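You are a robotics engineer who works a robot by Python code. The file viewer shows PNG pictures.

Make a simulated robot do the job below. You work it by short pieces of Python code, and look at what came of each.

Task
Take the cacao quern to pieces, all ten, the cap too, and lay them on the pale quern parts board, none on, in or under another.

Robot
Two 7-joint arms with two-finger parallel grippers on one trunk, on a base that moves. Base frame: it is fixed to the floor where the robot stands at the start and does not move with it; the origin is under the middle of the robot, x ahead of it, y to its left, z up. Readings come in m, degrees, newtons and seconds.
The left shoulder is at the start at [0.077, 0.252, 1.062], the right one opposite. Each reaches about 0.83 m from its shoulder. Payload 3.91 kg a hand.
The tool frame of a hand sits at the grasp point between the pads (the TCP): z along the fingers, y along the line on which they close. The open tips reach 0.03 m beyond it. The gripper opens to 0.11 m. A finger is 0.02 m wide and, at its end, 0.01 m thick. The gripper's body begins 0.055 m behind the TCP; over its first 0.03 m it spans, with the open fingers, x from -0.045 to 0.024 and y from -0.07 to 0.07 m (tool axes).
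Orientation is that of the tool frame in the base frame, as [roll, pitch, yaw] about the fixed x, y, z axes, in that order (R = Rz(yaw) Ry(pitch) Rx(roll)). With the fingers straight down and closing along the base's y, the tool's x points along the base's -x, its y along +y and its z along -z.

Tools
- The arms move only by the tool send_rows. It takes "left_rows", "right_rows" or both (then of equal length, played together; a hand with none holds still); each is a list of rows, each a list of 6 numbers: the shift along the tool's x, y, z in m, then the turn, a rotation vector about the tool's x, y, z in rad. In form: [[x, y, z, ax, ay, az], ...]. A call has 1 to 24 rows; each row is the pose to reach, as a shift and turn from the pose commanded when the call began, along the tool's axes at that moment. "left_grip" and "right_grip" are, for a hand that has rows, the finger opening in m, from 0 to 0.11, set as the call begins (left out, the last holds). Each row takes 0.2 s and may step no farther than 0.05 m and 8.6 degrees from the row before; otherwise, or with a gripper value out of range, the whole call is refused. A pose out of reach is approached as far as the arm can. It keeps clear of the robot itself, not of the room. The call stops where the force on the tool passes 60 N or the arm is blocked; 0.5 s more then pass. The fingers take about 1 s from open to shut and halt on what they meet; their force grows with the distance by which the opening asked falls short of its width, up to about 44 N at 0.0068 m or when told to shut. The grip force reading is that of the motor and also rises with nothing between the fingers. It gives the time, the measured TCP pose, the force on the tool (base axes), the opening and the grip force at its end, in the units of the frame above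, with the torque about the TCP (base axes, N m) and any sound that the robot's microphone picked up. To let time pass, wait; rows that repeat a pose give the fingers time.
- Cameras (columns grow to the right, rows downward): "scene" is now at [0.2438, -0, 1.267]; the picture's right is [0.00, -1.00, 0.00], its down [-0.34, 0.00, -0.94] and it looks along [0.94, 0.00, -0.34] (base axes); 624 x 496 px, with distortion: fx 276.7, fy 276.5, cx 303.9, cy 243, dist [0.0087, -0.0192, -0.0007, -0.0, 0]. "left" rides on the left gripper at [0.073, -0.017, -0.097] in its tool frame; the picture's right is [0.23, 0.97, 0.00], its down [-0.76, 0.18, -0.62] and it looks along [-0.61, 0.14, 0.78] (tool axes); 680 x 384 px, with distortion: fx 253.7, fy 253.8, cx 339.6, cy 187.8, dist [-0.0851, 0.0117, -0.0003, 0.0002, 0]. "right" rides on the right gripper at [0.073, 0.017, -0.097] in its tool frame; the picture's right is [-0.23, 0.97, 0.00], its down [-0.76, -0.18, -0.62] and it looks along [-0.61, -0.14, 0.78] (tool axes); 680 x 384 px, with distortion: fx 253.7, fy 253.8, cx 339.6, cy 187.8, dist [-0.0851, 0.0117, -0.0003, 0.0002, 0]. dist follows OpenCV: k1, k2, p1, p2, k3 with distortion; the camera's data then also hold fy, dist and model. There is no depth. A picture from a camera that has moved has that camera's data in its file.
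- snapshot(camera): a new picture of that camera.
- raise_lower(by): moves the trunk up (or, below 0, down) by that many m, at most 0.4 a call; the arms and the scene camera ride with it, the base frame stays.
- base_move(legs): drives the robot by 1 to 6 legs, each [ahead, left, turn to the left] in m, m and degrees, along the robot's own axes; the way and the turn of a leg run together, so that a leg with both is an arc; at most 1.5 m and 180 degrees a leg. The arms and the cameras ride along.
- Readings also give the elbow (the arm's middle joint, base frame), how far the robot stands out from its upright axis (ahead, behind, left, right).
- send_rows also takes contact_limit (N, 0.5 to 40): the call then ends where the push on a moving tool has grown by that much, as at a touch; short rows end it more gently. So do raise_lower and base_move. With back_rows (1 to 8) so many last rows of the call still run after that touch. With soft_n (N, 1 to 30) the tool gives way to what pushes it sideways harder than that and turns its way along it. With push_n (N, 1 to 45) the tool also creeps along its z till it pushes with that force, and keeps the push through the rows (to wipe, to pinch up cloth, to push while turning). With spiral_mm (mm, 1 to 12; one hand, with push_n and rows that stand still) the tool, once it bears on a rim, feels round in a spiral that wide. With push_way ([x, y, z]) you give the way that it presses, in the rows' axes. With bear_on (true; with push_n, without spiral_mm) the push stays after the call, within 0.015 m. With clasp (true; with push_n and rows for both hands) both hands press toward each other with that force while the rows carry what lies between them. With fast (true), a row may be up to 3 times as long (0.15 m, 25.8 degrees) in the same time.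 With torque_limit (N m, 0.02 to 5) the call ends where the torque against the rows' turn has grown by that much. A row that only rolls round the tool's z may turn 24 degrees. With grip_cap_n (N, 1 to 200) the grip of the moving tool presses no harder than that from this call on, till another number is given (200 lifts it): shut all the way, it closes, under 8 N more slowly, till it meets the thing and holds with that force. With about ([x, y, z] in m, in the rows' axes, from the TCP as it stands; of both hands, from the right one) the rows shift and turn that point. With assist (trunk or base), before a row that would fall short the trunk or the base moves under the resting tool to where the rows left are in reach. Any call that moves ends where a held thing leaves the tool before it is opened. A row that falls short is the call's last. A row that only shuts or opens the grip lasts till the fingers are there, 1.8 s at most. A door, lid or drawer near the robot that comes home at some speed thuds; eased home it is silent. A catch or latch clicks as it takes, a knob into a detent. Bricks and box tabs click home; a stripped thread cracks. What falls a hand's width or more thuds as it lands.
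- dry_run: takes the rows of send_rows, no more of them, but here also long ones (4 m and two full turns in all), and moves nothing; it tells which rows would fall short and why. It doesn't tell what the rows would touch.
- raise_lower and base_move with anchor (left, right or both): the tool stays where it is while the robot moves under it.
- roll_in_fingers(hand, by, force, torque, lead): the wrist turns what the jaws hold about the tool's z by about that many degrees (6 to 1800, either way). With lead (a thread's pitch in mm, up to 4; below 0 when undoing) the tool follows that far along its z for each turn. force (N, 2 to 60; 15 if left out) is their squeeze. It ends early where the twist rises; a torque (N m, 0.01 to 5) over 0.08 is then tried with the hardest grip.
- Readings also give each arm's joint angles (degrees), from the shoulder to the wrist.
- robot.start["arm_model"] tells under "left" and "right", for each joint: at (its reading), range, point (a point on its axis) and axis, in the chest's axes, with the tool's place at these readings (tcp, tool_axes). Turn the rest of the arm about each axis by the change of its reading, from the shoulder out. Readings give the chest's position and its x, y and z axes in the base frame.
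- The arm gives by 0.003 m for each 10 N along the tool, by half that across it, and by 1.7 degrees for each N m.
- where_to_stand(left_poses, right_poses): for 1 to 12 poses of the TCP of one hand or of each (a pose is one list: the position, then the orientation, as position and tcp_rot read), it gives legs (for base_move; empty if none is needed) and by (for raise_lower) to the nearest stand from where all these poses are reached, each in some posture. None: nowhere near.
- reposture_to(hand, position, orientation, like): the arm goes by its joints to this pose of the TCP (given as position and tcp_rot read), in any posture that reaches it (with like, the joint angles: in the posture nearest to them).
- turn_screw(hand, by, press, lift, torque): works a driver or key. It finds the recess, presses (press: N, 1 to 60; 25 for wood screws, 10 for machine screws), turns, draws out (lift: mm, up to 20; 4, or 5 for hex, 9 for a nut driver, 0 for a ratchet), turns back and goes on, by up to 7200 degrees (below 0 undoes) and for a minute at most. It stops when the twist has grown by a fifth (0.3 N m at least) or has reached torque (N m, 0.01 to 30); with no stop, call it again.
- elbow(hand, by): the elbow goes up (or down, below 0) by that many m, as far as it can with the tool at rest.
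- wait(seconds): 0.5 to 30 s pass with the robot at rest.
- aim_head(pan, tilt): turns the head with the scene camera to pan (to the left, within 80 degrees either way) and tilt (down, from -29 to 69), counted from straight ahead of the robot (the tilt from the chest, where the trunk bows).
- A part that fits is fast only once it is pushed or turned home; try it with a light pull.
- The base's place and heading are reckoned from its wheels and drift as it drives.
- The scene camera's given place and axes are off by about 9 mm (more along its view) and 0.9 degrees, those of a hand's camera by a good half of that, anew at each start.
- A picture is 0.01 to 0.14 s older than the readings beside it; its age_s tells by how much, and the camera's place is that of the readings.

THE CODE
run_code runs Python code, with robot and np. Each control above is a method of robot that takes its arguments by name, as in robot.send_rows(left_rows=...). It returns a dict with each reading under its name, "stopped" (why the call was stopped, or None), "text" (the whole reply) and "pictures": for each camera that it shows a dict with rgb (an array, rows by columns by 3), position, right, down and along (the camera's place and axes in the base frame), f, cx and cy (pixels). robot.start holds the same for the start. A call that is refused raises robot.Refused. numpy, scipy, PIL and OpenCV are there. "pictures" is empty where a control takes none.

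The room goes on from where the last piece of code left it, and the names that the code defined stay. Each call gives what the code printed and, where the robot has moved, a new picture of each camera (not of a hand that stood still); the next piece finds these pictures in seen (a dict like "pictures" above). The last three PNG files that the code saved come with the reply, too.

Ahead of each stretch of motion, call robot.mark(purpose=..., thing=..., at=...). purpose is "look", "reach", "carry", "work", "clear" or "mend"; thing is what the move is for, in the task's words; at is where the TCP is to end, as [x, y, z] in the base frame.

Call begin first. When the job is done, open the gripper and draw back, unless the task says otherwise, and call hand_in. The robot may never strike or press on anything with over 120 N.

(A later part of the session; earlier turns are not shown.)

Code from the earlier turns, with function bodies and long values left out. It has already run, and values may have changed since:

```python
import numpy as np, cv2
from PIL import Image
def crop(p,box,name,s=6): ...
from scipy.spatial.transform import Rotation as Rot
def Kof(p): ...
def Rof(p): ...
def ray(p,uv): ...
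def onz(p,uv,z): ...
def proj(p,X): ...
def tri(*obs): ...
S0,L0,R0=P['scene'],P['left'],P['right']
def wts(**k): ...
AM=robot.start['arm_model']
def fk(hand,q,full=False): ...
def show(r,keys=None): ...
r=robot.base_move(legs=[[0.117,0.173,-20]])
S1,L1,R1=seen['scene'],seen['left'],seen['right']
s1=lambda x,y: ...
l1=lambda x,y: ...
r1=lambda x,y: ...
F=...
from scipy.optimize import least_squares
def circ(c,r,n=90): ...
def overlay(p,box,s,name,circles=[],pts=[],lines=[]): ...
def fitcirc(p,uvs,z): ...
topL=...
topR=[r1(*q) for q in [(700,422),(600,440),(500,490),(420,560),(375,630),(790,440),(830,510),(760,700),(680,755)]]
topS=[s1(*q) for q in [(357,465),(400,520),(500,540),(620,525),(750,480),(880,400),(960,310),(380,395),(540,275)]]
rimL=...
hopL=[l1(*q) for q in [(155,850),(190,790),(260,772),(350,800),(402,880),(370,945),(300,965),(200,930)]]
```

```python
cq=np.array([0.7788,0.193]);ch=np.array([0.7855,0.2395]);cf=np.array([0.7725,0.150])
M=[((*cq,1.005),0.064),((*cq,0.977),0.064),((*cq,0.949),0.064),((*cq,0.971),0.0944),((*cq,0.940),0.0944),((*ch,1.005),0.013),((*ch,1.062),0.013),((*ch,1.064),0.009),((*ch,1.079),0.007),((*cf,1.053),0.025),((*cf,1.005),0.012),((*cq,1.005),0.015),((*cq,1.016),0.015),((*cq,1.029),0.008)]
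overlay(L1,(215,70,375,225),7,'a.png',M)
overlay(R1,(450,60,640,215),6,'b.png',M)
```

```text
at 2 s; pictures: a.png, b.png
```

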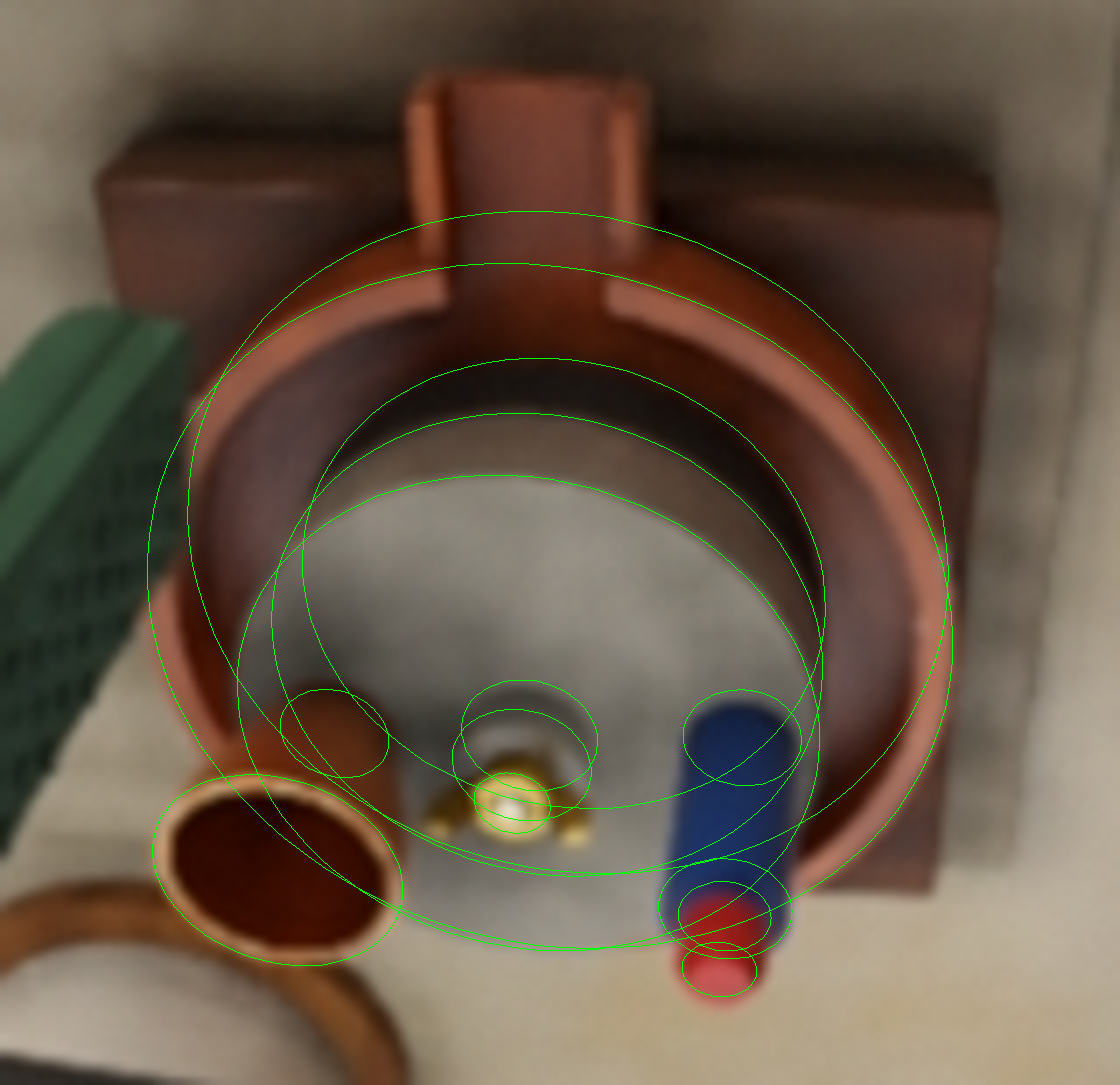

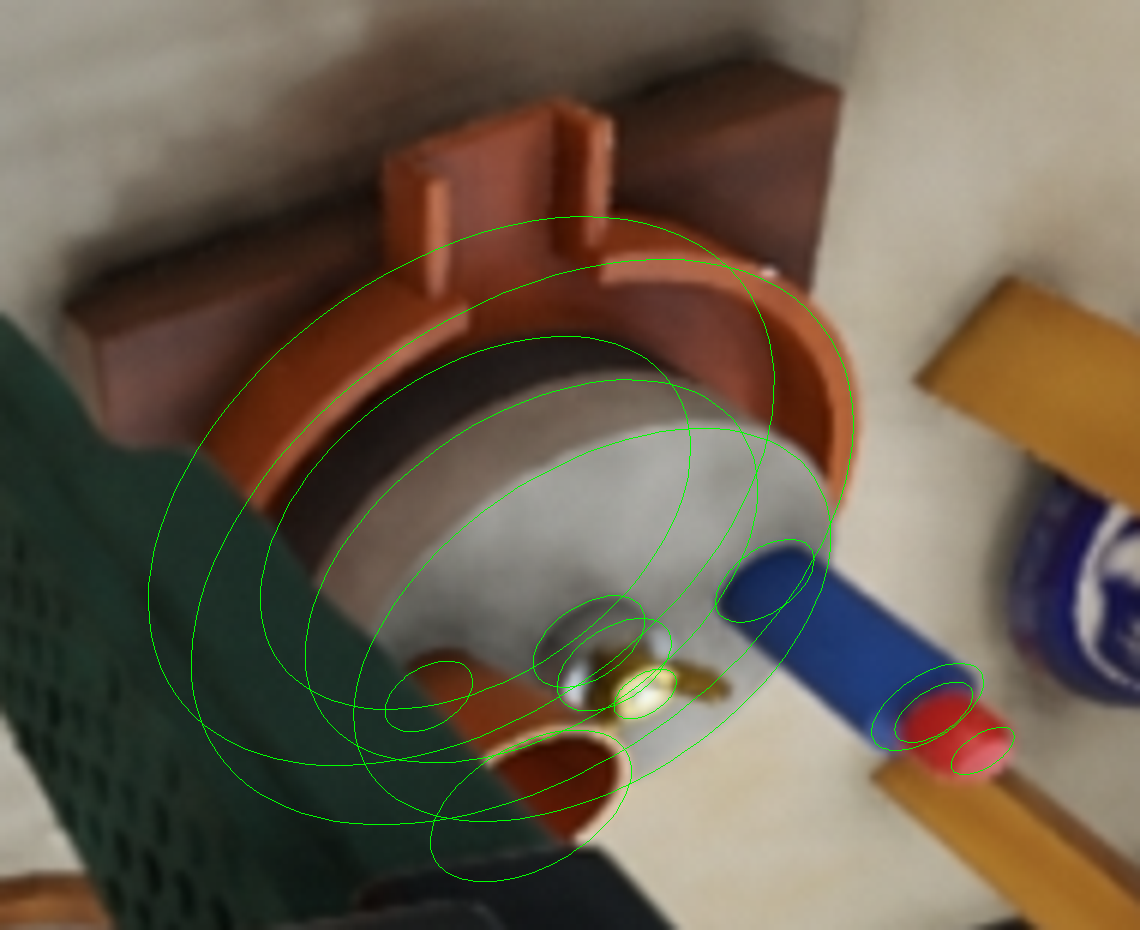

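```python
from scipy.spatial.transform import Slerp
ST=dict(r)
def upd(r):
    for k,v in r.items():
        if k!='pictures': ST[k]=v
    return r
def pose(h): return np.array(ST[h+'_position'],float),Rot.from_euler('xyz',ST[h+'_tcp_rot'],degrees=True).as_matrix()
def Rz(a): return Rot.from_euler('z',a,degrees=True).as_matrix()
def Ry(a): return Rot.from_euler('y',a,degrees=True).as_matrix()
def Rx(a): return Rot.from_euler('x',a,degrees=True).as_matrix()
RD=np.diag([-1.,1,-1])
def Rdown(yaw,tilt=0): return Rz(yaw)@Ry(-tilt)@RD   # tilt>0: fingers lean forward
def path(p0,R0,wps,step=0.04,ang=7.5,n=None,round_=0.03):
    """smooth path through waypoints (corners rounded); returns list of (p,R)"""
    Ps=[np.array(p0,float)]+[np.array(w[0],float) for w in wps]
    Rs=[R0]
    for w in wps: Rs.append(w[1] if len(w)>1 and w[1] is not None else Rs[-1])
    seg=[max(np.linalg.norm(Ps[i+1]-Ps[i])/step,np.degrees(Rot.from_matrix(Rs[i].T@Rs[i+1]).magnitude())/ang,1e-4) for i in range(len(wps))]
    s=np.r_[0,np.cumsum(seg)];sl=Slerp(s,Rot.from_matrix(Rs));Pa=np.array(Ps)
    lin=lambda t:np.array([np.interp(t,s,Pa[:,k]) for k in range(3)])
    def at(t):
        for i in range(1,len(s)-1):
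            la,lb=np.linalg.norm(Pa[i]-Pa[i-1]),np.linalg.norm(Pa[i+1]-Pa[i])
            w=min(seg[i-1]*min(0.45,round_/max(la,1e-6)),seg[i]*min(0.45,round_/max(lb,1e-6)))
            if w>0 and abs(t-s[i])<w:
                u=(t-s[i]+w)/(2*w);return (1-u)**2*lin(s[i]-w)+2*u*(1-u)*Pa[i]+u*u*lin(s[i]+w)
        return lin(t)
    N=n or max(1,int(np.ceil(s[-1]-1e-6)))
    return [(at(t),sl(min(t,s[-1])).as_matrix()) for t in np.linspace(0,s[-1],N+1)[1:]]
def torows(p0,R0,pl): return [[*map(float,R0.T@(p-p0)),*map(float,Rot.from_matrix(R0.T@R).as_rotvec())] for p,R in pl]
def brief(r,hs):
    print('t',r['time_s'],'stopped:',r['stopped'])
    for h in hs: print(' ',h,r[h+'_position'],r[h+'_tcp_rot'],'F',r[h+'_force'],'M',r[h+'_moment'],'w',r[h+'_grip_width'],'gf',r[h+'_grasp_force'],'q',r[h+'_joint angles'])
    known=('time_s','left_','right_','trunk','robot x','stands','chest','head pan')
    for ln in r['text'].split('\n'):
        if ln.strip() and not ln.startswith(known): print('  >',ln)
def go(h,wps,grip=None,step=0.04,ang=7.5,hold=0,n=None,round_=0.03,**kw):
    p0,R0=pose(h);pl=path(p0,R0,wps,step,ang,n,round_);pl+=[pl[-1]]*hold
    a={h+'_rows':torows(p0,R0,pl)}
    if grip is not None:a[h+'_grip']=grip
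    r=upd(robot.send_rows(**a,**kw));brief(r,[h]);return r
def dry(h,wps):
    p0,R0=pose(h);pl=[(np.array(w[0],float),w[1]) for w in wps]
    try: print(robot.dry_run(**{h+'_rows':torows(p0,R0,pl)})['text'])
    except robot.Refused as e: print('REF',e)
bo=np.array([0.537,0.363]);bu=np.array([-0.187,-0.982]);bv=np.array([0.982,-0.187])
def B(u,v,z): return np.array([*(bo+u*bu+v*bv),z])
for yaw in [-20,-40]:
    Rr=Rdown(yaw)
    dry('left',[([*ch,1.13],Rr),([*ch,1.09],Rr),([*ch,1.19],Rr),(B(0.27,0.12,1.1),Rr),(B(0.27,0.12,0.945),Rr),(B(0.066,0.057,0.96),Rr),(B(0.066,0.057,1.1),Rr),([*cf,1.13],Rr),([*cf,1.05],Rr)])
```

```text
left hand would fall short: row 4, 5, 8, 9 (row 4: joint 2 at its end (1 is at the shoulder); short by 0.089 m and 0.0 degrees; another posture of the arm reaches the last pose; with assist the robot looks for a place from which the rows are in reach)
left hand would fall short: row 4, 5, 8, 9 (row 4: joint 2 at its end (1 is at the shoulder); short by 0.088 m and 0.0 degrees; another posture of the arm reaches the last pose; with assist the robot looks for a place from which the rows are in reach)
at 2 s; pictures: scene
```

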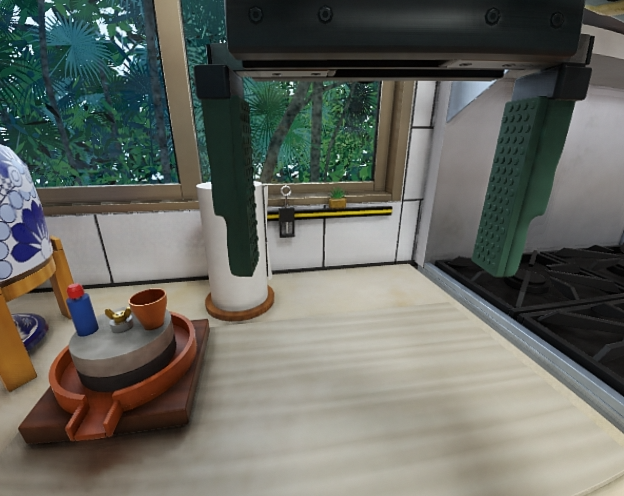

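```python
def chest(): 
    Cm=np.array(ST['chest axes']).T;u,s,vt=np.linalg.svd(Cm);return np.array(ST['chest position']),u@vt
def ik(h,p,R,q0,ch_=None,it=150,bias=0.0):
    c,Cm=ch_ or chest();pt=Cm.T@(np.array(p,float)-c);Rt=Cm.T@R
    lo,hi=np.array(AM[h]['range']).T;q=np.clip(np.array(q0,float),lo,hi);mid=(lo+hi)/2;hw=(hi-lo)/2
    for i in range(it):
        pp,RR,pts,axs=fk(h,q,True)
        e=np.r_[pt-pp,0.3*Rot.from_matrix(Rt@RR.T).as_rotvec()]
        J=np.r_[np.cross(axs,pp-pts).T,0.3*axs.T]
        Ji=J.T@np.linalg.inv(J@J.T+1e-4*np.eye(6))
        dq=Ji@e
        if bias and i<it-10:
            g=-((q-mid)/hw)**7*bias; dq+=(np.eye(7)-Ji@J)@g
        dq=np.degrees(dq);m=np.abs(dq).max()
        if m>15:dq*=15/m
        q=np.clip(q+dq,lo,hi)
        if not bias and np.linalg.norm(e)<2e-4:break
    return q,np.linalg.norm(e),Cm@pts[3]+c
def margin(h,q):
    lo,hi=np.array(AM[h]['range']).T;return np.minimum(q-lo,hi-q).min()
def iks(h,p,R,N=14,ch_=None,seed=0):
    rs=np.random.RandomState(seed);lo,hi=np.array(AM[h]['range']).T;out=[]
    for k in range(N):
        q,e,el=ik(h,p,R,lo+(hi-lo)*rs.uniform(0.1,0.9,7),ch_,it=70,bias=0.3)
        if e<2e-3 and not any(np.abs(q-o[0]).max()<15 for o in out): out.append((q,el))
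    return sorted(out,key=lambda o:-margin(h,o[0]))
for nm,p in [('cap',[*ch,1.10]),('high',[*ch,1.19]),('hop',[*cf,1.13]),('b1',B(0.27,0.12,0.945)),('b1h',B(0.27,0.12,1.08)),('A',B(0.066,0.057,0.96))]:
    print(nm,p)
    for q,el in iks('left',p,Rdown(-20)): print('   ',q.round(0),el.round(2),round(margin('left',q)))
```

```text
cap [np.float64(0.7855), np.float64(0.2395), 1.1]
    [ 151.   42.  -97.   75.  -72.  107. -145.] [0.6  0.46 1.19] 8
    [-18. 141.  65.  75. 118. -99.  32.] [0.58 0.46 1.23] 6
high [np.float64(0.7855), np.float64(0.2395), 1.19]
    [ 160.  -22.  101.   58. -119. -111.  -38.] [0.51 0.18 1.26] 1
    [ 160.   33. -101.   58.  -68.  115. -152.] [0.58 0.42 1.24] 0
hop [np.float64(0.7725), np.float64(0.15), 1.13]
    [ 153.   28.  -98.   65.  -68.  107. -141.] [0.6  0.38 1.22] 8
b1 [0.6044 0.0754 0.945 ]
    [ 136.   29.  -94.  110.  -77.   89. -100.] [0.63 0.38 1.14] 26
    [135.  29. -93. 110. 102. -90.  81.] [0.63 0.38 1.13] 25
b1h [0.6044 0.0754 1.08  ]
    [ 150.   27.  -88.   99.  -63.   99. -104.] [0.61 0.38 1.21] 16
    [ 148.   27.  -87.   99.  116. -100.   76.] [0.61 0.38 1.2 ] 15
A [0.5806 0.2875 0.96  ]
    [  1. 119.  42. 136. 113. -77.  61.] [0.51 0.58 1.21] 8
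    [ 136.   69.  -86.  136.  -75.   98. -111.] [0.54 0.59 1.1 ] 8
at 2 s; pictures: none, as the robot has not moved
```

```python
robot.mark(purpose="reach",thing="cap",at=[0.636,0.287,1.224])
r=upd(robot.raise_lower(by=0.11,anchor='left'))
print(r['text'])
```

```text
time_s: 4.6
left_position: [0.6384, 0.2887, 1.222]
left_tcp_rot: [180.0, -0.1, 159.5]
left_force: [-0.2, -0.2, 0.3]
left_moment: [0.0, 0.02, 0.0]
left_grip_width: 0.11
left_grasp_force: 0.0
left_joint angles: [1.0, 132.4, 42.7, 106.4, -49.0, 90.5, -139.6]
left_elbow: [0.4677, 0.5439, 1.3904]
right_position: [0.4749, -0.0112, 1.3447]
right_tcp_rot: [179.9, -0.2, 159.4]
right_force: [-0.1, -0.6, 0.3]
right_moment: [-0.03, 0.0, -0.01]
right_grip_width: 0.1099
right_grasp_force: 0.0
right_joint angles: [151.4, 13.3, -74.9, 82.2, -52.2, 115.0, -97.2]
right_elbow: [0.3282, -0.2416, 1.3873]
trunk travel left (down, up): [-0.435, 0.079]
robot x, y, heading: [0.1482, 0.1508, -20.7]
stands out: [0.463, 0.28, 0.565, 0.372]
chest position: [0.18, 0.137, 1.1827]
chest axes: [[0.8632, -0.3239, -0.3873], [0.3513, 0.9362, 0.0], [0.3626, -0.1361, 0.9219]]
head pan, tilt: [0.0, 20.1]
at 5 s; pictures: scene, right
```

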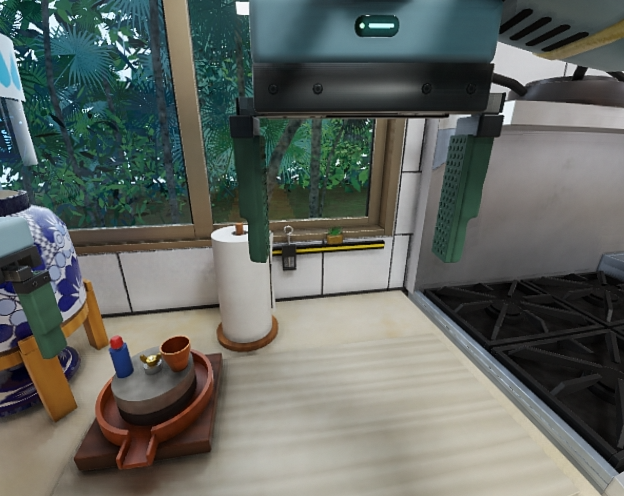

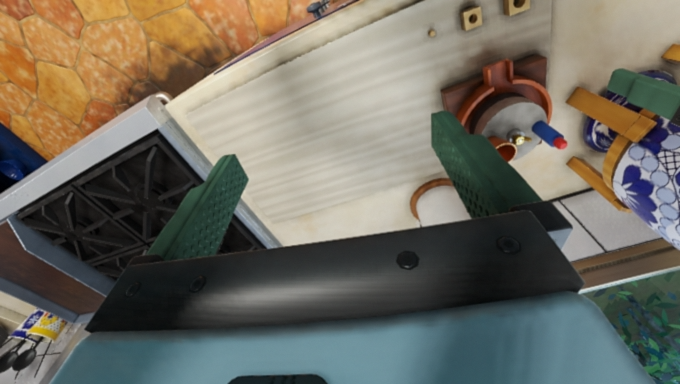

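```python
S2,R2=seen['scene'],seen['right']
def fkw(h,q):
    c,Cm=chest();p,R,pts,axs=fk(h,q,True);return Cm@p+c,Cm@R,(Cm@pts.T).T+c
crock=np.array([0.92,0.465])
def simlin(h,qa,qb):
    pa=fkw(h,qa)[0];pb=fkw(h,qb)[0];dv=[];zs=[];cl=[];tl=[]
    for t in np.linspace(0,1,21):
        p,R,pts=fkw(h,np.array(qa)*(1-t)+np.array(qb)*t)
        d=pb-pa;u=np.clip((p-pa)@d/max(d@d,1e-9),0,1);dv.append(np.linalg.norm(p-pa-u*d));zs.append(p[2])
        cl.append(min(np.linalg.norm(x[:2]-crock) for x in [p,pts[5],pts[3]])-0.145);tl.append(np.degrees(np.arccos(-R[2,2])))
    return 'dev %.3f zmin %.3f crock %.3f tilt %.0f'%(max(dv),min(zs),min(cl),max(tl))
q0=ST['left_joint angles']
for nm,p in [('cap',[*ch,1.14]),('here',[0.638,0.289,1.222]),('here low',[0.638,0.289,1.12]),('near',[0.56,0.30,1.12]),('near2',[0.52,0.36,1.10]),('near3',[0.50,0.30,1.15]),('b1h',B(0.27,0.12,1.08))]:
    print(nm,p)
    for q,el in iks('left',p,Rdown(-20),N=24): print('   ',q.round(0),el.round(2),round(margin('left',q)),simlin('left',q0,q))
```

```text
cap [np.float64(0.7855), np.float64(0.2395), 1.14]
code14:11: RuntimeWarning: invalid value encountered in arccos
  cl.append(min(np.linalg.norm(x[:2]-crock) for x in [p,pts[5],pts[3]])-0.145);tl.append(np.degrees(np.arccos(-R[2,2])))
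    [ 136.   42. -101.   77.  106.  -99.   35.] [0.59 0.47 1.28] 16 dev 0.330 zmin 1.104 crock -0.117 tilt nan
    [ 136.   42. -101.   77.  -75.   99. -145.] [0.59 0.47 1.27] 16 dev 0.231 zmin 1.065 crock -0.011 tilt nan
    [-35. 140.  64.  77. 114. -92.  32.] [0.58 0.46 1.31] 7 dev 0.285 zmin 1.140 crock 0.100 tilt nan
here [0.638, 0.289, 1.222]
    [ -4. 129.  51. 106. 127. -95.  44.] [0.48 0.55 1.37] 18 dev 0.275 zmin 1.221 crock 0.132 tilt nan
    [ 150.   57.  -95.  106.  -62.  109. -126.] [0.53 0.56 1.3 ] 6 dev 0.182 zmin 1.159 crock 0.097 tilt nan
here low [0.638, 0.289, 1.12]
    [-12. 124.  48. 117. 117. -84.  49.] [0.5  0.57 1.33] 23 dev 0.230 zmin 1.120 crock 0.147 tilt nan
    [ 138.   63.  -95.  117.  -72.  100. -124.] [0.54 0.57 1.25] 15 dev 0.175 zmin 1.101 crock 0.112 tilt nan
near [0.56, 0.3, 1.12]
    [ -0. 120.  42. 133. 121. -82.  58.] [0.47 0.59 1.34] 11 dev 0.220 zmin 1.120 crock 0.187 tilt nan
    [ 138.   68.  -89.  133.  -67.  101. -113.] [0.52 0.6  1.24] 11 dev 0.150 zmin 1.114 crock 0.154 tilt nan
near2 [0.52, 0.36, 1.1]
    [  1.  99.  47. 143. 115. -98.  61.] [0.44 0.65 1.24] 1 dev 0.201 zmin 1.100 crock 0.174 tilt nan
    [ 30. 115.  11. 143. 120. -81.  52.] [0.4  0.64 1.32] 1 dev 0.181 zmin 1.100 crock 0.168 tilt nan
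    [ 128.   83.  -78.  143.  -66.  105. -116.] [0.46 0.65 1.2 ] 1 dev 0.119 zmin 1.100 crock 0.164 tilt nan
near3 [0.5, 0.3, 1.15]
    [  8. 120.  46. 140. 130. -85.  64.] [0.45 0.6  1.35] 4 dev 0.240 zmin 1.150 crock 0.187 tilt nan
    [ 141.   67.  -81.  140.  -55.  103. -102.] [0.52 0.6  1.25] 4 dev 0.133 zmin 1.147 crock 0.166 tilt nan
b1h [0.6044 0.0754 1.08  ]
    [ 132.   28.  -97.  104.  -73.   88. -105.] [0.6  0.38 1.27] 27 dev 0.174 zmin 1.068 crock 0.063 tilt nan
    [131.  28. -95. 104. 106. -89.  76.] [0.61 0.38 1.27] 26 dev 0.230 zmin 1.080 crock -0.011 tilt nan
at 5 s; pictures: none, as the robot has not moved
```

```python
tap,e=tri((S0,(76,233)),(L1,(499,192)));print('tap',tap,e)
for tgt in [[0.62,0.285,1.14],[0.60,0.28,1.14]]:
    qb,e,el=ik('left',tgt,Rdown(-20),[140,62,-95,115,-70,102,-124],bias=0.3,it=60);print(qb.round(0),e)
    for t in np.linspace(0,1,9):
        p,R,pts=fkw('left',np.array(q0)*(1-t)+qb*t)
        tips=[p+0.03*R[:,2]+s*0.065*R[:,1] for s in(-1,1)]
        print(p.round(3),R[:,2].round(2),'elbow',pts[3].round(2),'tap d',min(np.linalg.norm(x-tap) for x in tips).round(3),'crock',round(min(np.linalg.norm(x[:2]-crock) for x in tips)-0.145,3))
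```

```text
tap [0.7766 0.4645 1.0934] [0.0015, 0.0015]
[ 140.   62.  -94.  119.  -69.  102. -121.] 1.6452455838752515e-16
[0.639 0.288 1.221] [-0.  0. -1.] elbow [0.47 0.55 1.39] tap d 0.19 crock 0.139
[0.642 0.377 1.229] [ 0.04 -0.06 -1.  ] elbow [0.42 0.6  1.37] tap d 0.164 crock 0.125
[0.634 0.437 1.211] [ 0.04 -0.16 -0.99] elbow [0.39 0.65 1.32] tap d 0.166 crock 0.143
[0.628 0.458 1.176] [ 0.01 -0.27 -0.96] elbow [0.38 0.67 1.27] tap d 0.166 crock 0.15
[0.628 0.443 1.143] [-0.04 -0.36 -0.93] elbow [0.4  0.68 1.22] tap d 0.159 crock 0.156
[0.63  0.402 1.122] [-0.1  -0.38 -0.92] elbow [0.44 0.67 1.18] tap d 0.153 crock 0.15
[0.629 0.352 1.118] [-0.14 -0.32 -0.94] elbow [0.48 0.64 1.18] tap d 0.159 crock 0.149
[0.624 0.31  1.125] [-0.11 -0.19 -0.98] elbow [0.52 0.61 1.21] tap d 0.171 crock 0.155
[0.62  0.285 1.14 ] [ 0.  0. -1.] elbow [0.54 0.57 1.26] tap d 0.18 crock 0.157
[ 140.   62.  -92.  123.  -67.  101. -117.] 1.517904387870759e-16
[0.639 0.288 1.221] [-0.  0. -1.] elbow [0.47 0.55 1.39] tap d 0.19 crock 0.139
[0.64  0.375 1.228] [ 0.04 -0.06 -1.  ] elbow [0.42 0.6  1.37] tap d 0.165 crock 0.127
[0.63  0.433 1.21 ] [ 0.04 -0.16 -0.99] elbow [0.39 0.65 1.32] tap d 0.168 crock 0.147
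[0.622 0.452 1.176] [ 0.01 -0.27 -0.96] elbow [0.38 0.67 1.27] tap d 0.17 crock 0.158
[0.62  0.435 1.145] [-0.05 -0.36 -0.93] elbow [0.4  0.68 1.22] tap d 0.166 crock 0.163
[0.619 0.394 1.125] [-0.11 -0.38 -0.92] elbow [0.44 0.67 1.18] tap d 0.164 crock 0.161
[0.615 0.345 1.121] [-0.14 -0.32 -0.94] elbow [0.48 0.64 1.18] tap d 0.174 crock 0.164
[0.607 0.303 1.127] [-0.11 -0.19 -0.98] elbow [0.52 0.61 1.21] tap d 0.189 crock 0.173
[0.6  0.28 1.14] [ 0.  0. -1.] elbow [0.54 0.57 1.26] tap d 0.198 crock 0.178
at 5 s; pictures: none, as the robot has not moved
```

```python
def eul(R): return [float(v) for v in Rot.from_matrix(R).as_euler('xyz',degrees=True)]
robot.mark(purpose="reach",thing="cap",at=[0.63,0.28,1.14])
qb,e,el=ik('left',[0.63,0.28,1.14],Rdown(-20),[140,62,-95,115,-70,102,-124],bias=0.3,it=60)
try:
    r=upd(robot.reposture_to(hand='left',position=[0.63,0.28,1.14],orientation=eul(Rdown(-20)),like=[float(v) for v in qb]))
    print(r['text'])
except robot.Refused as e: print('REF',e)
```

```text
time_s: 10.5
left_position: [0.6306, 0.2817, 1.1401]
left_tcp_rot: [179.9, -0.2, 160.1]
left_force: [-0.1, 0.2, -0.1]
left_moment: [-0.01, 0.01, 0.0]
left_grip_width: 0.11
left_grasp_force: 0.1
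left_joint angles: [133.9, 61.0, -88.8, 116.6, -71.1, 103.3, -121.5]
left_elbow: [0.5429, 0.5628, 1.2492]
right_position: [0.4736, -0.012, 1.3448]
right_tcp_rot: [179.9, -0.1, 159.4]
right_force: [0.4, -0.1, -0.7]
right_moment: [0.01, 0.0, -0.05]
right_grip_width: 0.1099
right_grasp_force: 0.1
right_joint angles: [150.3, 13.6, -75.0, 82.9, -52.5, 114.5, -97.0]
right_elbow: [0.3264, -0.2424, 1.3918]
trunk travel left (down, up): [-0.435, 0.079]
robot x, y, heading: [0.1482, 0.1508, -20.7]
stands out: [0.458, 0.28, 0.596, 0.373]
chest position: [0.1777, 0.1378, 1.1884]
chest axes: [[0.8673, -0.3255, -0.3766], [0.3513, 0.9362, 0.0], [0.3526, -0.1323, 0.9264]]
head pan, tilt: [0.0, 20.1]
at 10 s; pictures: scene, left
```

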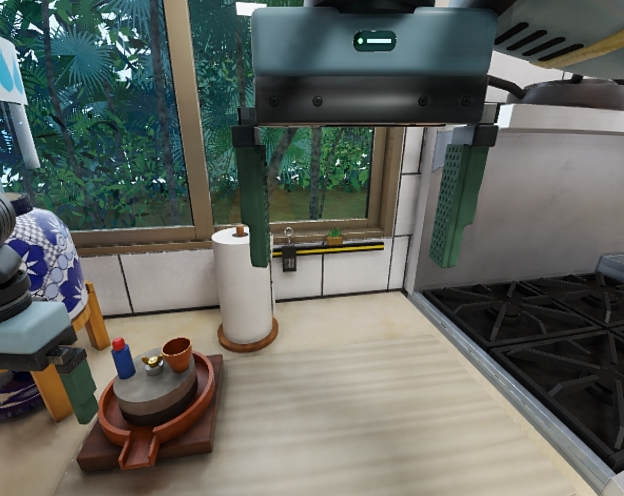

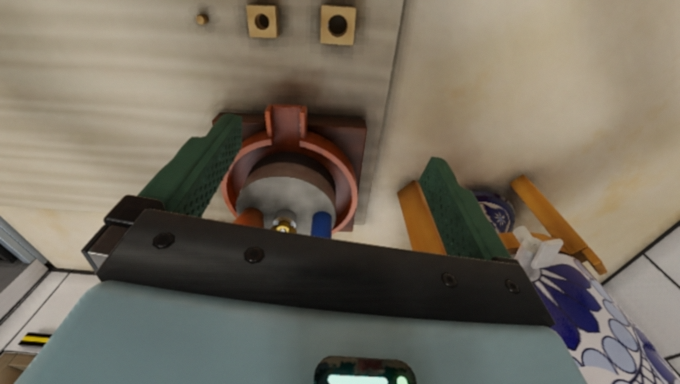

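```python
L2=seen['left'];PL2=pose('left')
robot.mark(purpose="look",thing="cacao quern",at=[0.63,0.28,1.14])
r=upd(robot.aim_head(pan=18,tilt=45))
robot.mark(purpose="reach",thing="cap",at=[*map(float,ch),1.135])
r=go('left',[([*ch,1.135],Rdown(-20))],grip=0.036)
```

```text
t 13.2 stopped: None
  left [0.7836, 0.2382, 1.1351] [179.9, 0.2, 160.0] F [0.0, 0.1, 0.3] M [0.05, -0.02, 0.01] w 0.0359 gf 0.1 q [128.7, 42.9, -91.1, 77.7, -80.5, 102.4, -143.7]
  > left joints allow a turn about the tool's z of: [20.0, -320.0]
at 13 s; pictures: scene, left
```

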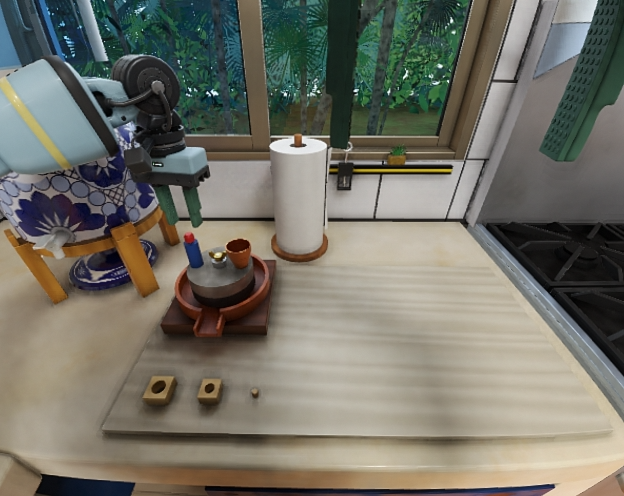

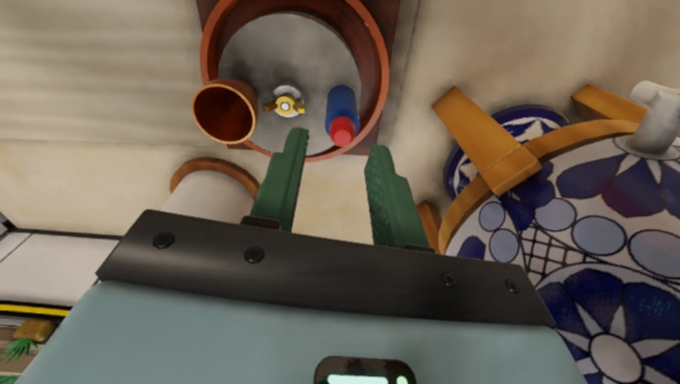

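```python
L3=seen['left'];PL3=pose('left');S3=seen['scene']
def fingers(ps,w,t=0.01):
    p,R=ps;out=[]
    for s in(-1,1):
        out.append([p+R@np.array(v) for v in [(0.01,s*w/2,-0.02),(0.01,s*w/2,0.03),(-0.01,s*w/2,0.03),(-0.01,s*w/2,-0.02)]])
        out.append([p+R@np.array(v) for v in [(0.01,s*w/2,0.03),(0.01,s*(w/2+t),0.03),(0.01,s*(w/2+t),0.005)]])
    return out
overlay(L3,(250,60,420,210),7,'a.png',[],[],fingers(PL3,0.0359))
overlay(L3,(180,0,400,170),6,'b.png',M)
crop(S3,(140,170,290,345),'c.png',6)
print({k:v for k,v in L3.items() if k!='rgb'})
```

```text
{'position': array([0.7093, 0.2475, 1.2347]), 'right': array([0.1186, 0.993 , 0.001 ]), 'down': array([ 0.773 , -0.093 ,  0.6276]), 'along': array([ 0.6232, -0.0736, -0.7786]), 'f': 253.7, 'cx': 339.6, 'cy': 187.8, 'fy': 253.8, 'dist': array([-0.0851,  0.0117, -0.0003,  0.0002,  0.    ]), 'model': 'radial', 'age_s': 0.027}
at 13 s; pictures: a.png, b.png, c.png
```

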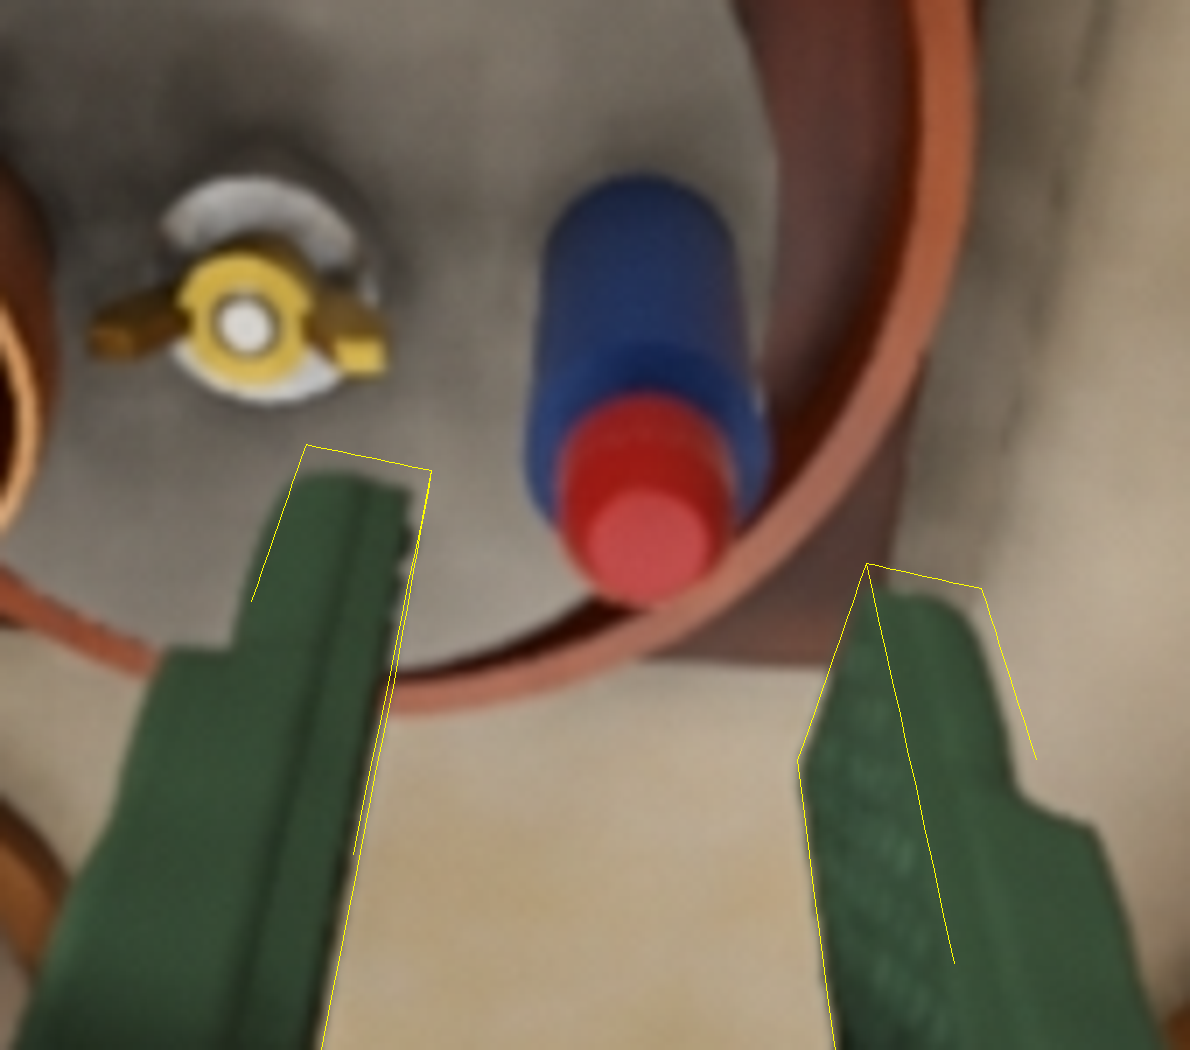

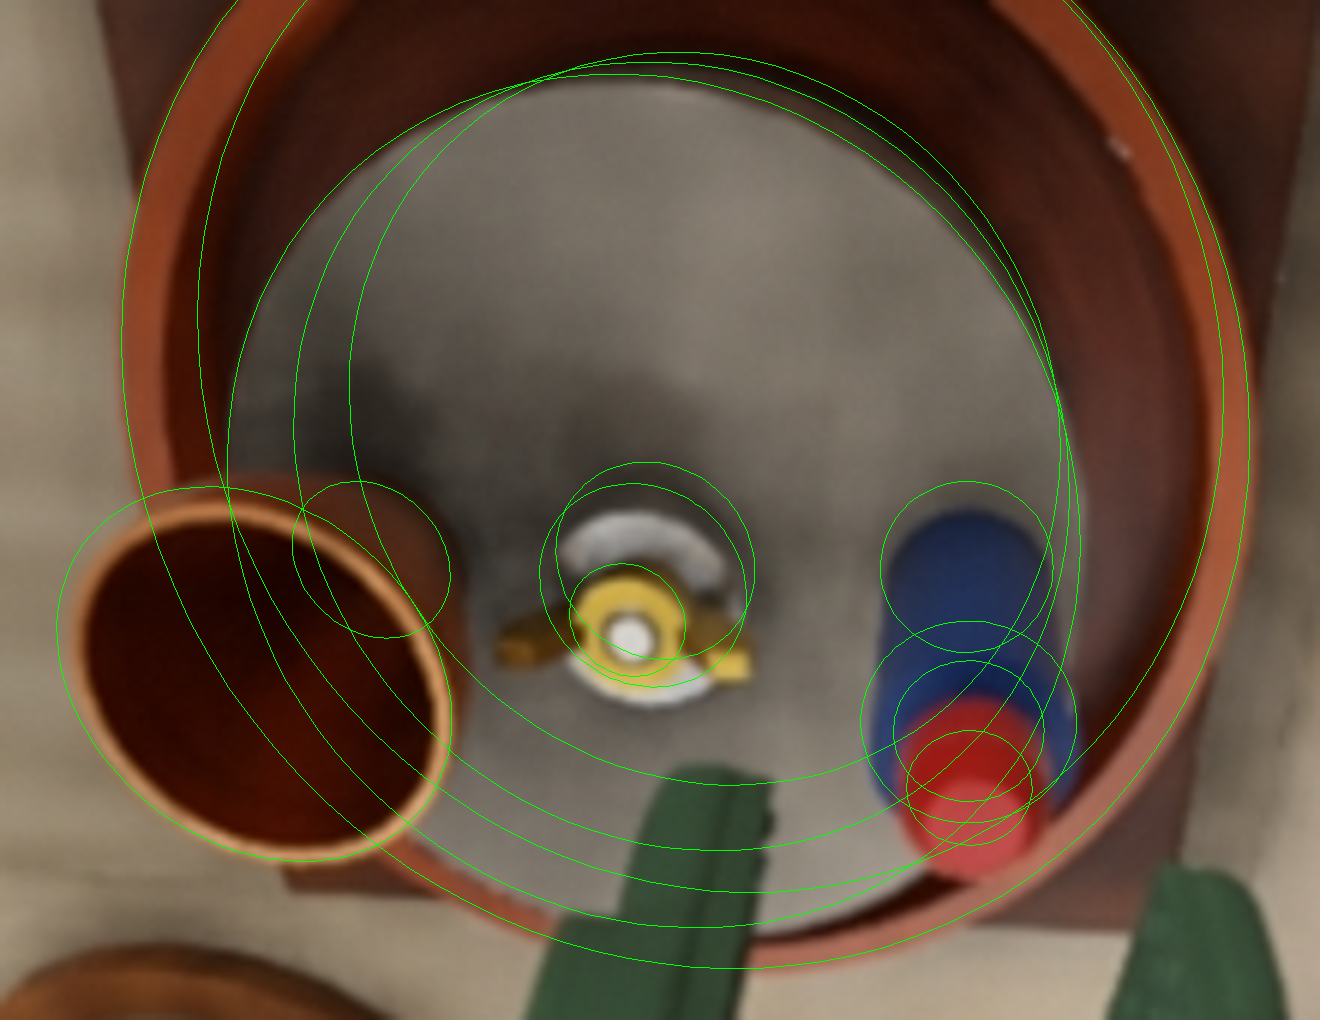

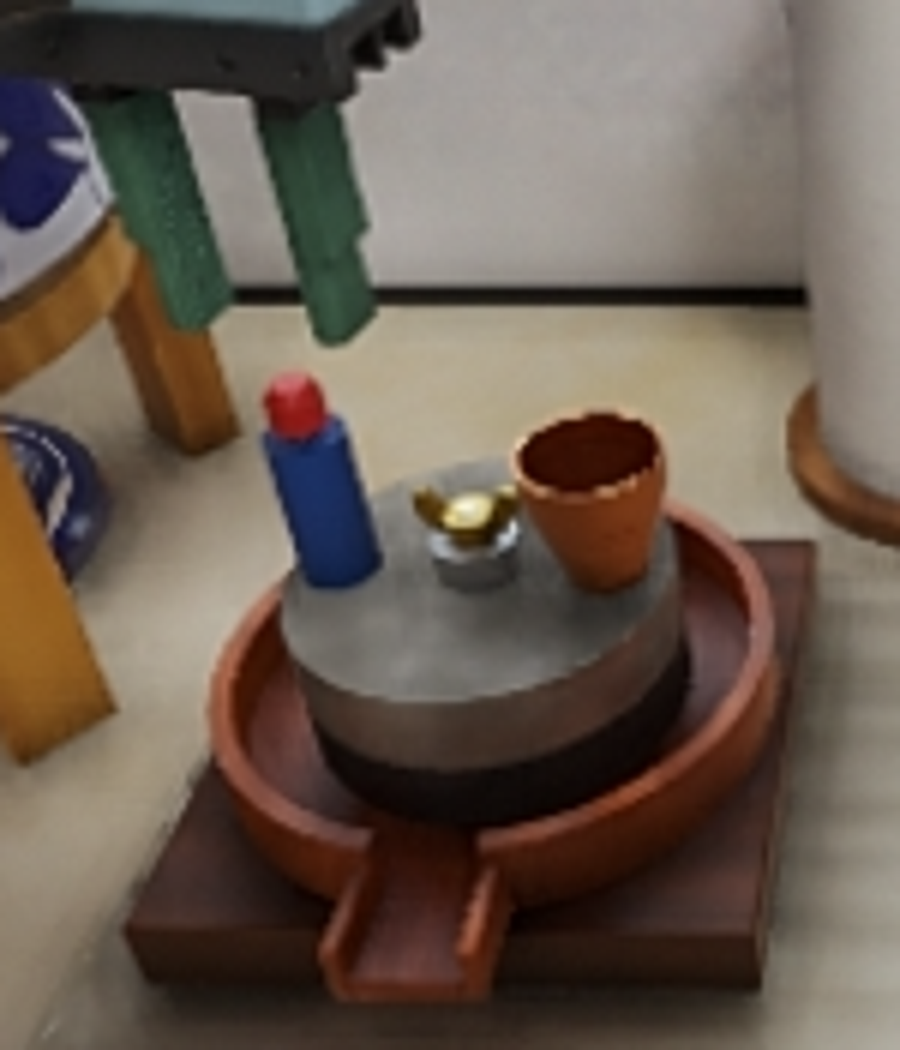

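```python
crop(L2,(180,0,410,130),'a.png',6)
crop(L2,(200,95,380,245),'b.png',7)
crop(S3,(90,360,290,445),'c.png',7)
```

```text
at 13 s; pictures: a.png, b.png, c.png
```

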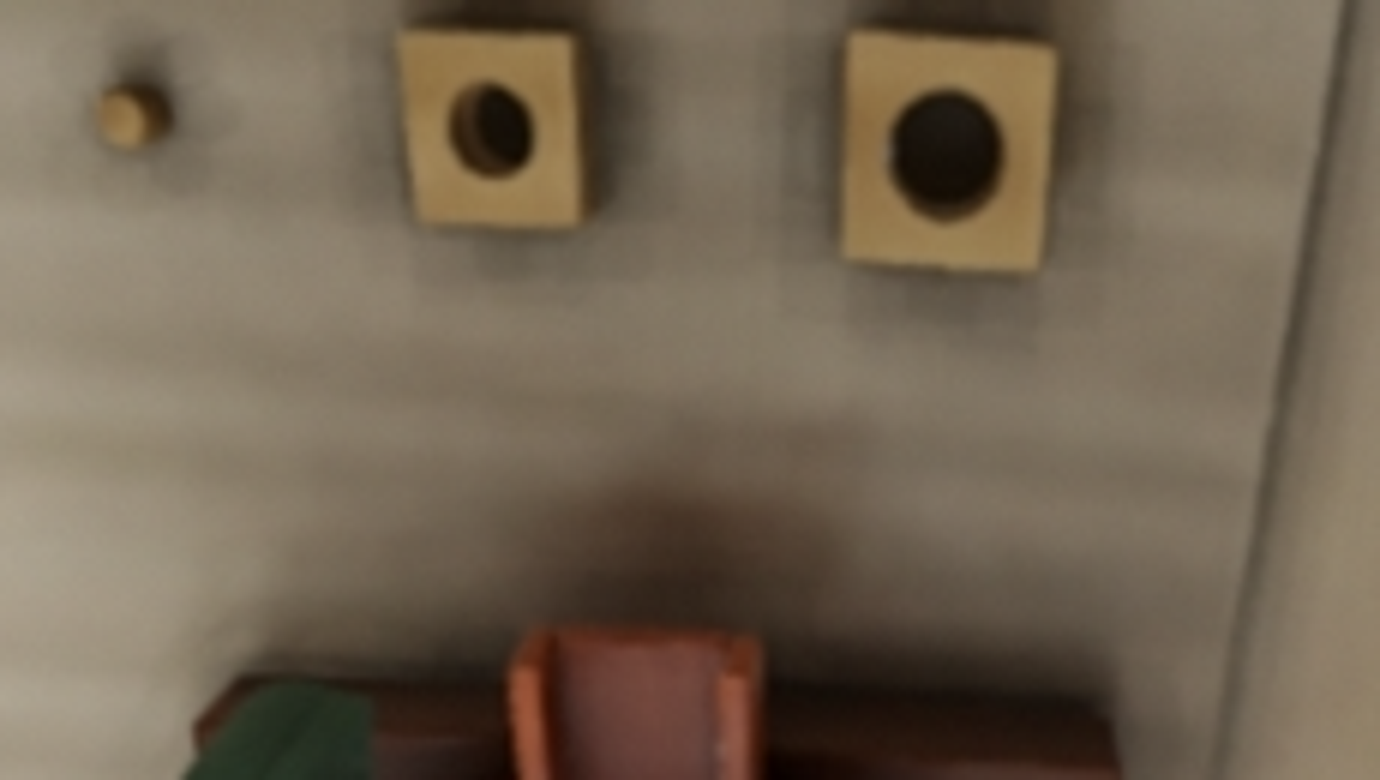

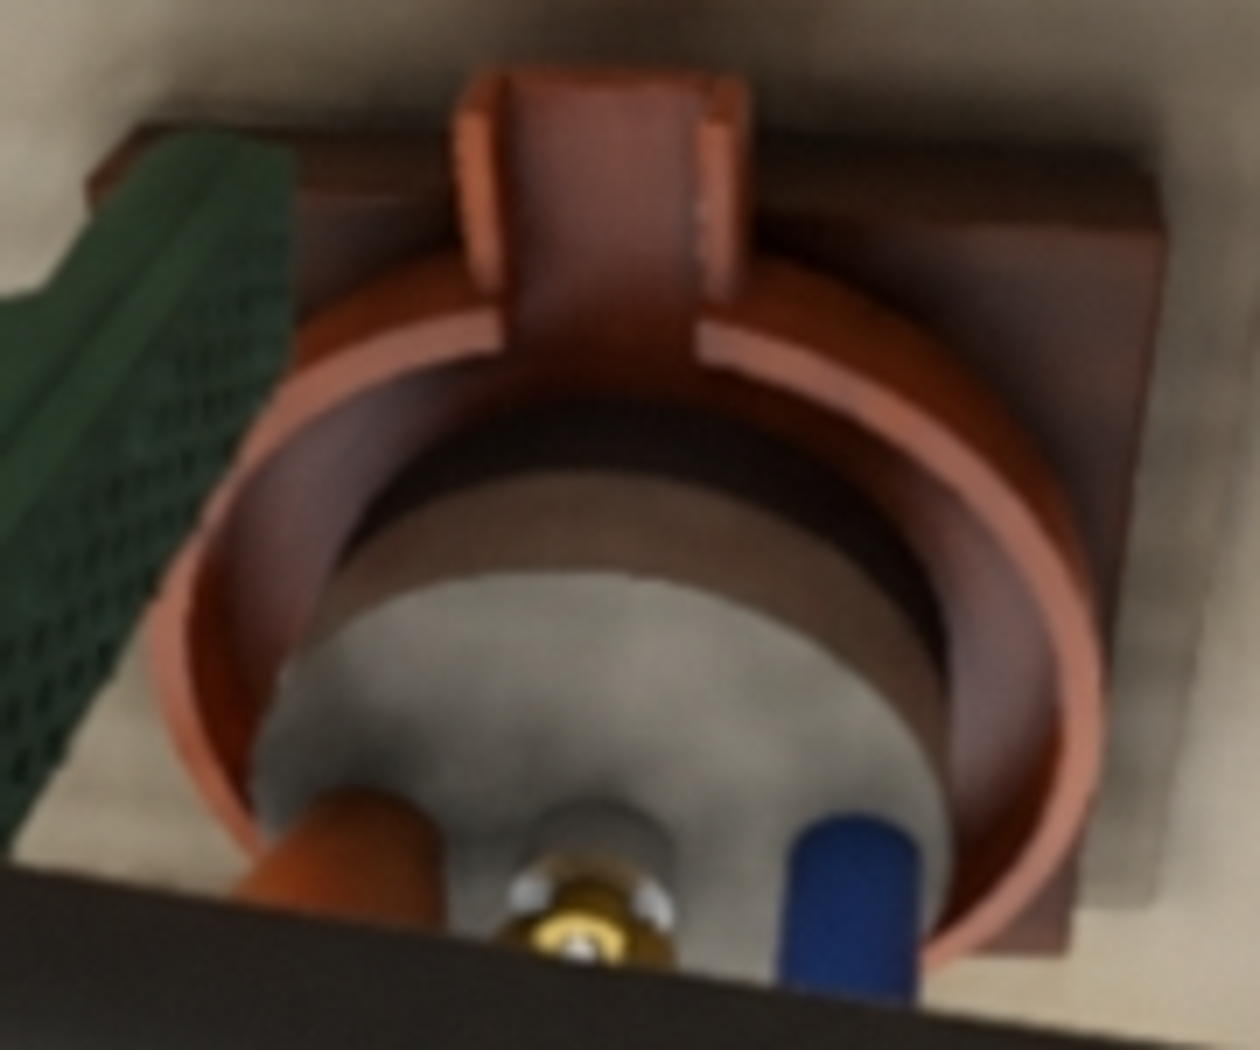

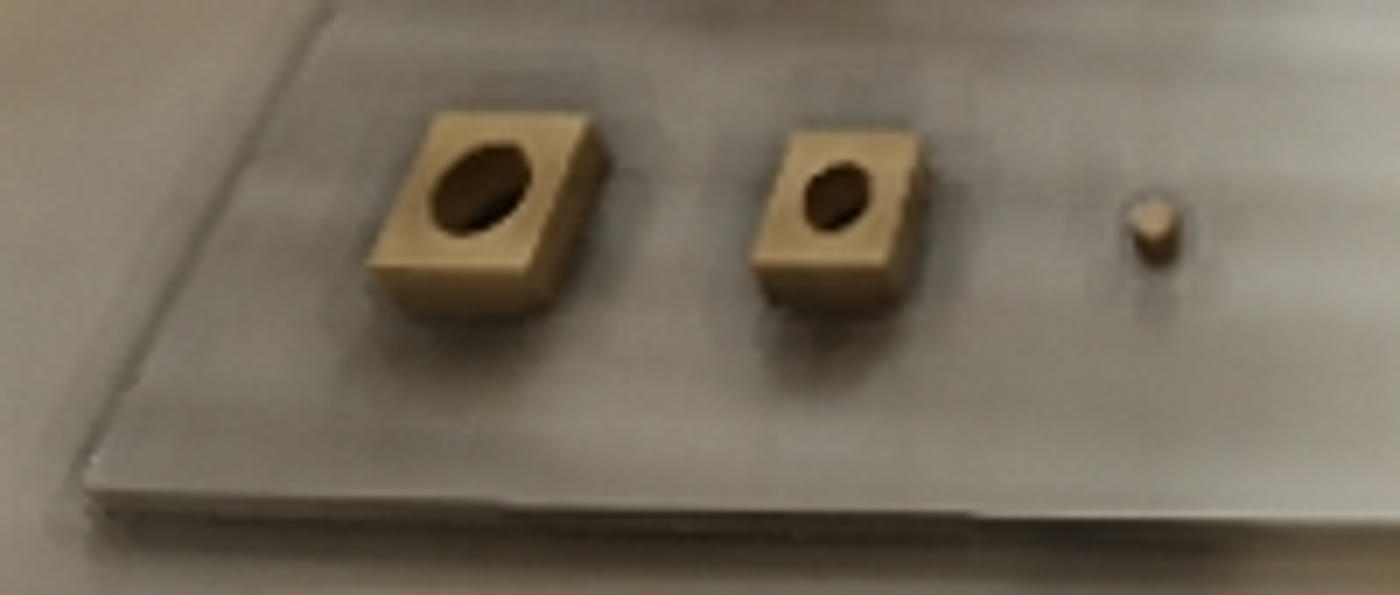

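```python
def px(x0,y0,s): return lambda x,y:(x0+x/s-0.5,y0+y/s-0.5)
l2a,l2b,l3a,l3b,s3c,s3d,l1t,r1t=px(180,0,6),px(200,95,7),px(250,60,7),px(180,0,6),px(140,170,6),px(90,360,7),px(200,0,6),px(430,0,6)
PIC={'S1':S1,'L1':L1,'R1':R1,'L2':L2,'L3':L3,'S3':S3}
OBS={'nut':{'S1':s1(655,262),'L1':l1(510,808),'R1':r1(645,693),'L2':l2b(578,948),'L3':l3a(246,325),'S3':s3c(468,512)},
'captop':{'S1':s1(393,98),'L1':l1(718,975),'R1':r1(985,745),'L3':l3a(648,545),'S3':s3c(294,387)},
'hop':{'S1':s1(826,163),'L1':l1(278,870),'L3':l3b(264,686),'S3':s3c(588,455)},
'pFL':{'S1':s1(52,948),'L1':l1(997,212),'R1':r1(840,92),'L2':l2b(1166,232),'S3':s3c(126,932)},
'pFR':{'S1':s1(1058,835),'L1':l1(98,185),'R1':r1(100,340),'L2':l2b(87,188),'S3':s3c(757,935)},
'pBL':{'L1':l1(935,892),'L2':l2b(1068,953),'L3':l3b(1172,932)},
'pBR':{'S1':s1(1187,297),'L3':l3b(288,890),'S3':s3c(815,542)},
'holeA':{'L1':l1t(793,84),'L2':l2a(946,155),'R1':r1t(803,38),'S3':s3d(481,189)},
'holeB':{'L1':l1t(427,70),'L2':l2a(492,130),'R1':r1t(455,163),'S3':s3d(838,196)},
'stub':{'L1':l1t(124,66),'L2':l2a(120,120),'R1':r1t(147,270),'S3':s3d(1152,217)},
'rimL':{'S1':s1(443,765),'L1':l1(610,295),'R1':r1(603,268),'L2':l2b(698,338)},
'rimR':{'S1':s1(622,745),'L1':l1(443,285),'R1':r1(465,318),'L2':l2b(502,331)}}
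def tp(ps,v): return ps[0]+ps[1]@np.array(v)
FIX=[('L3',tp(PL3,(0.009,-0.018,0.029)),l3a(410,492),1.5),('L3',tp(PL3,(0.009,0.018,0.029)),l3a(872,592),1.5),
     ('L2',tp(PL2,(0.009,-0.055,0.029)),l2a(373,703),1.5)]
def corr(p,e):
    R=Rof(p);R2=R@Rot.from_rotvec(e[3:]).as_matrix();q=dict(p)
    q['position']=np.array(p['position'])+R@e[:3];q['right'],q['down'],q['along']=R2.T;return q
CAM={'S':np.zeros(6),'L':np.zeros(6),'R':np.zeros(6)}
def bundle(verbose=True):
    names=list(OBS);pn=list(PIC)
    X0=np.array([tri(*[(PIC[k],uv) for k,uv in OBS[n].items()])[0] for n in names])
    sg={'S':np.r_[[.005,.005,.007],np.radians([.55]*3)],'L':np.r_[[.003,.003,.004],np.radians([.32]*3)]};sg['R']=sg['L']
    sp=np.r_[[.0007]*3,np.radians([.12]*3)]
    def un(v):
        cam={k:v[6*i:6*i+6]*sg[k] for i,k in enumerate('SLR')}
        pe={k:v[18+6*i:24+6*i]*sp for i,k in enumerate(pn)}
        return cam,pe,X0+v[18+6*len(pn):].reshape(-1,3)*0.01
    def f(v):
        cam,pe,X=un(v);res=[v[:18+6*len(pn)]]
        for k in pn:
            pc=corr(PIC[k],cam[k[0]]+pe[k])
            idx=[i for i,n in enumerate(names) if k in OBS[n]]
            if idx: res.append(((proj(pc,X[idx])-np.array([OBS[names[i]][k] for i in idx]))/0.5).ravel())
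            for kk,Xf,uv,s in FIX:
                if kk==k: res.append((proj(corr(PIC[k],cam[k[0]]),Xf)[0]-uv)/s)
        return np.concatenate(res)
    s=least_squares(f,np.zeros(18+6*len(pn)+X0.size),loss='soft_l1',f_scale=2)
    cam,pe,X=un(s.x);CAM.update(cam);cov=np.linalg.inv(s.jac.T@s.jac);sd=np.sqrt(np.diag(cov))[18+6*len(pn):].reshape(-1,3)*10
    if verbose:
        print('rms',np.sqrt(np.mean(s.fun**2)))
        for k in cam: print(k,(cam[k][:3]*1000).round(1),np.degrees(cam[k][3:]).round(2))
        for n,x,d in zip(names,X,sd): print(n,x,d.round(1))
    return dict(zip(names,X))
W=bundle()
cL=lambda p:corr(p,CAM['L']);cR=lambda p:corr(p,CAM['R']);cS=lambda p:corr(p,CAM['S'])
```

```text
rms 0.5588591430701318
S [ 4.9  6.9 -3.1] [-0.02 -0.2  -0.19]
L [ 0.3 -0.9  1.7] [-0.2   0.06  0.08]
R [0.7 2.7 3.5] [-0.07  0.03 -0.26]
nut [0.7817 0.1931 1.0271] [1.7 1.1 2.6]
captop [0.7912 0.2396 1.0755] [1.8 1.  2.6]
hop [0.7729 0.1514 1.0512] [1.6 1.3 2.5]
pFL [0.7022 0.3085 0.9363] [1.8 1.3 3.5]
pFR [0.6681 0.1127 0.9345] [1.6 1.5 3.2]
pBL [0.8964 0.2739 0.9353] [3.5 1.6 4.5]
pBR [0.8594 0.0778 0.9376] [2.7 1.9 3.5]
holeA [0.584  0.2863 0.927 ] [1.4 1.3 3.4]
holeB [0.5694 0.207  0.9257] [1.4 1.3 3.3]
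stub [0.5571 0.137  0.9175] [1.4 1.6 3.4]
rimL [0.6967 0.2267 0.9676] [1.6 1.2 3. ]
rimR [0.6911 0.1928 0.9668] [1.6 1.2 3. ]
at 13 s; pictures: none, as the robot has not moved
```

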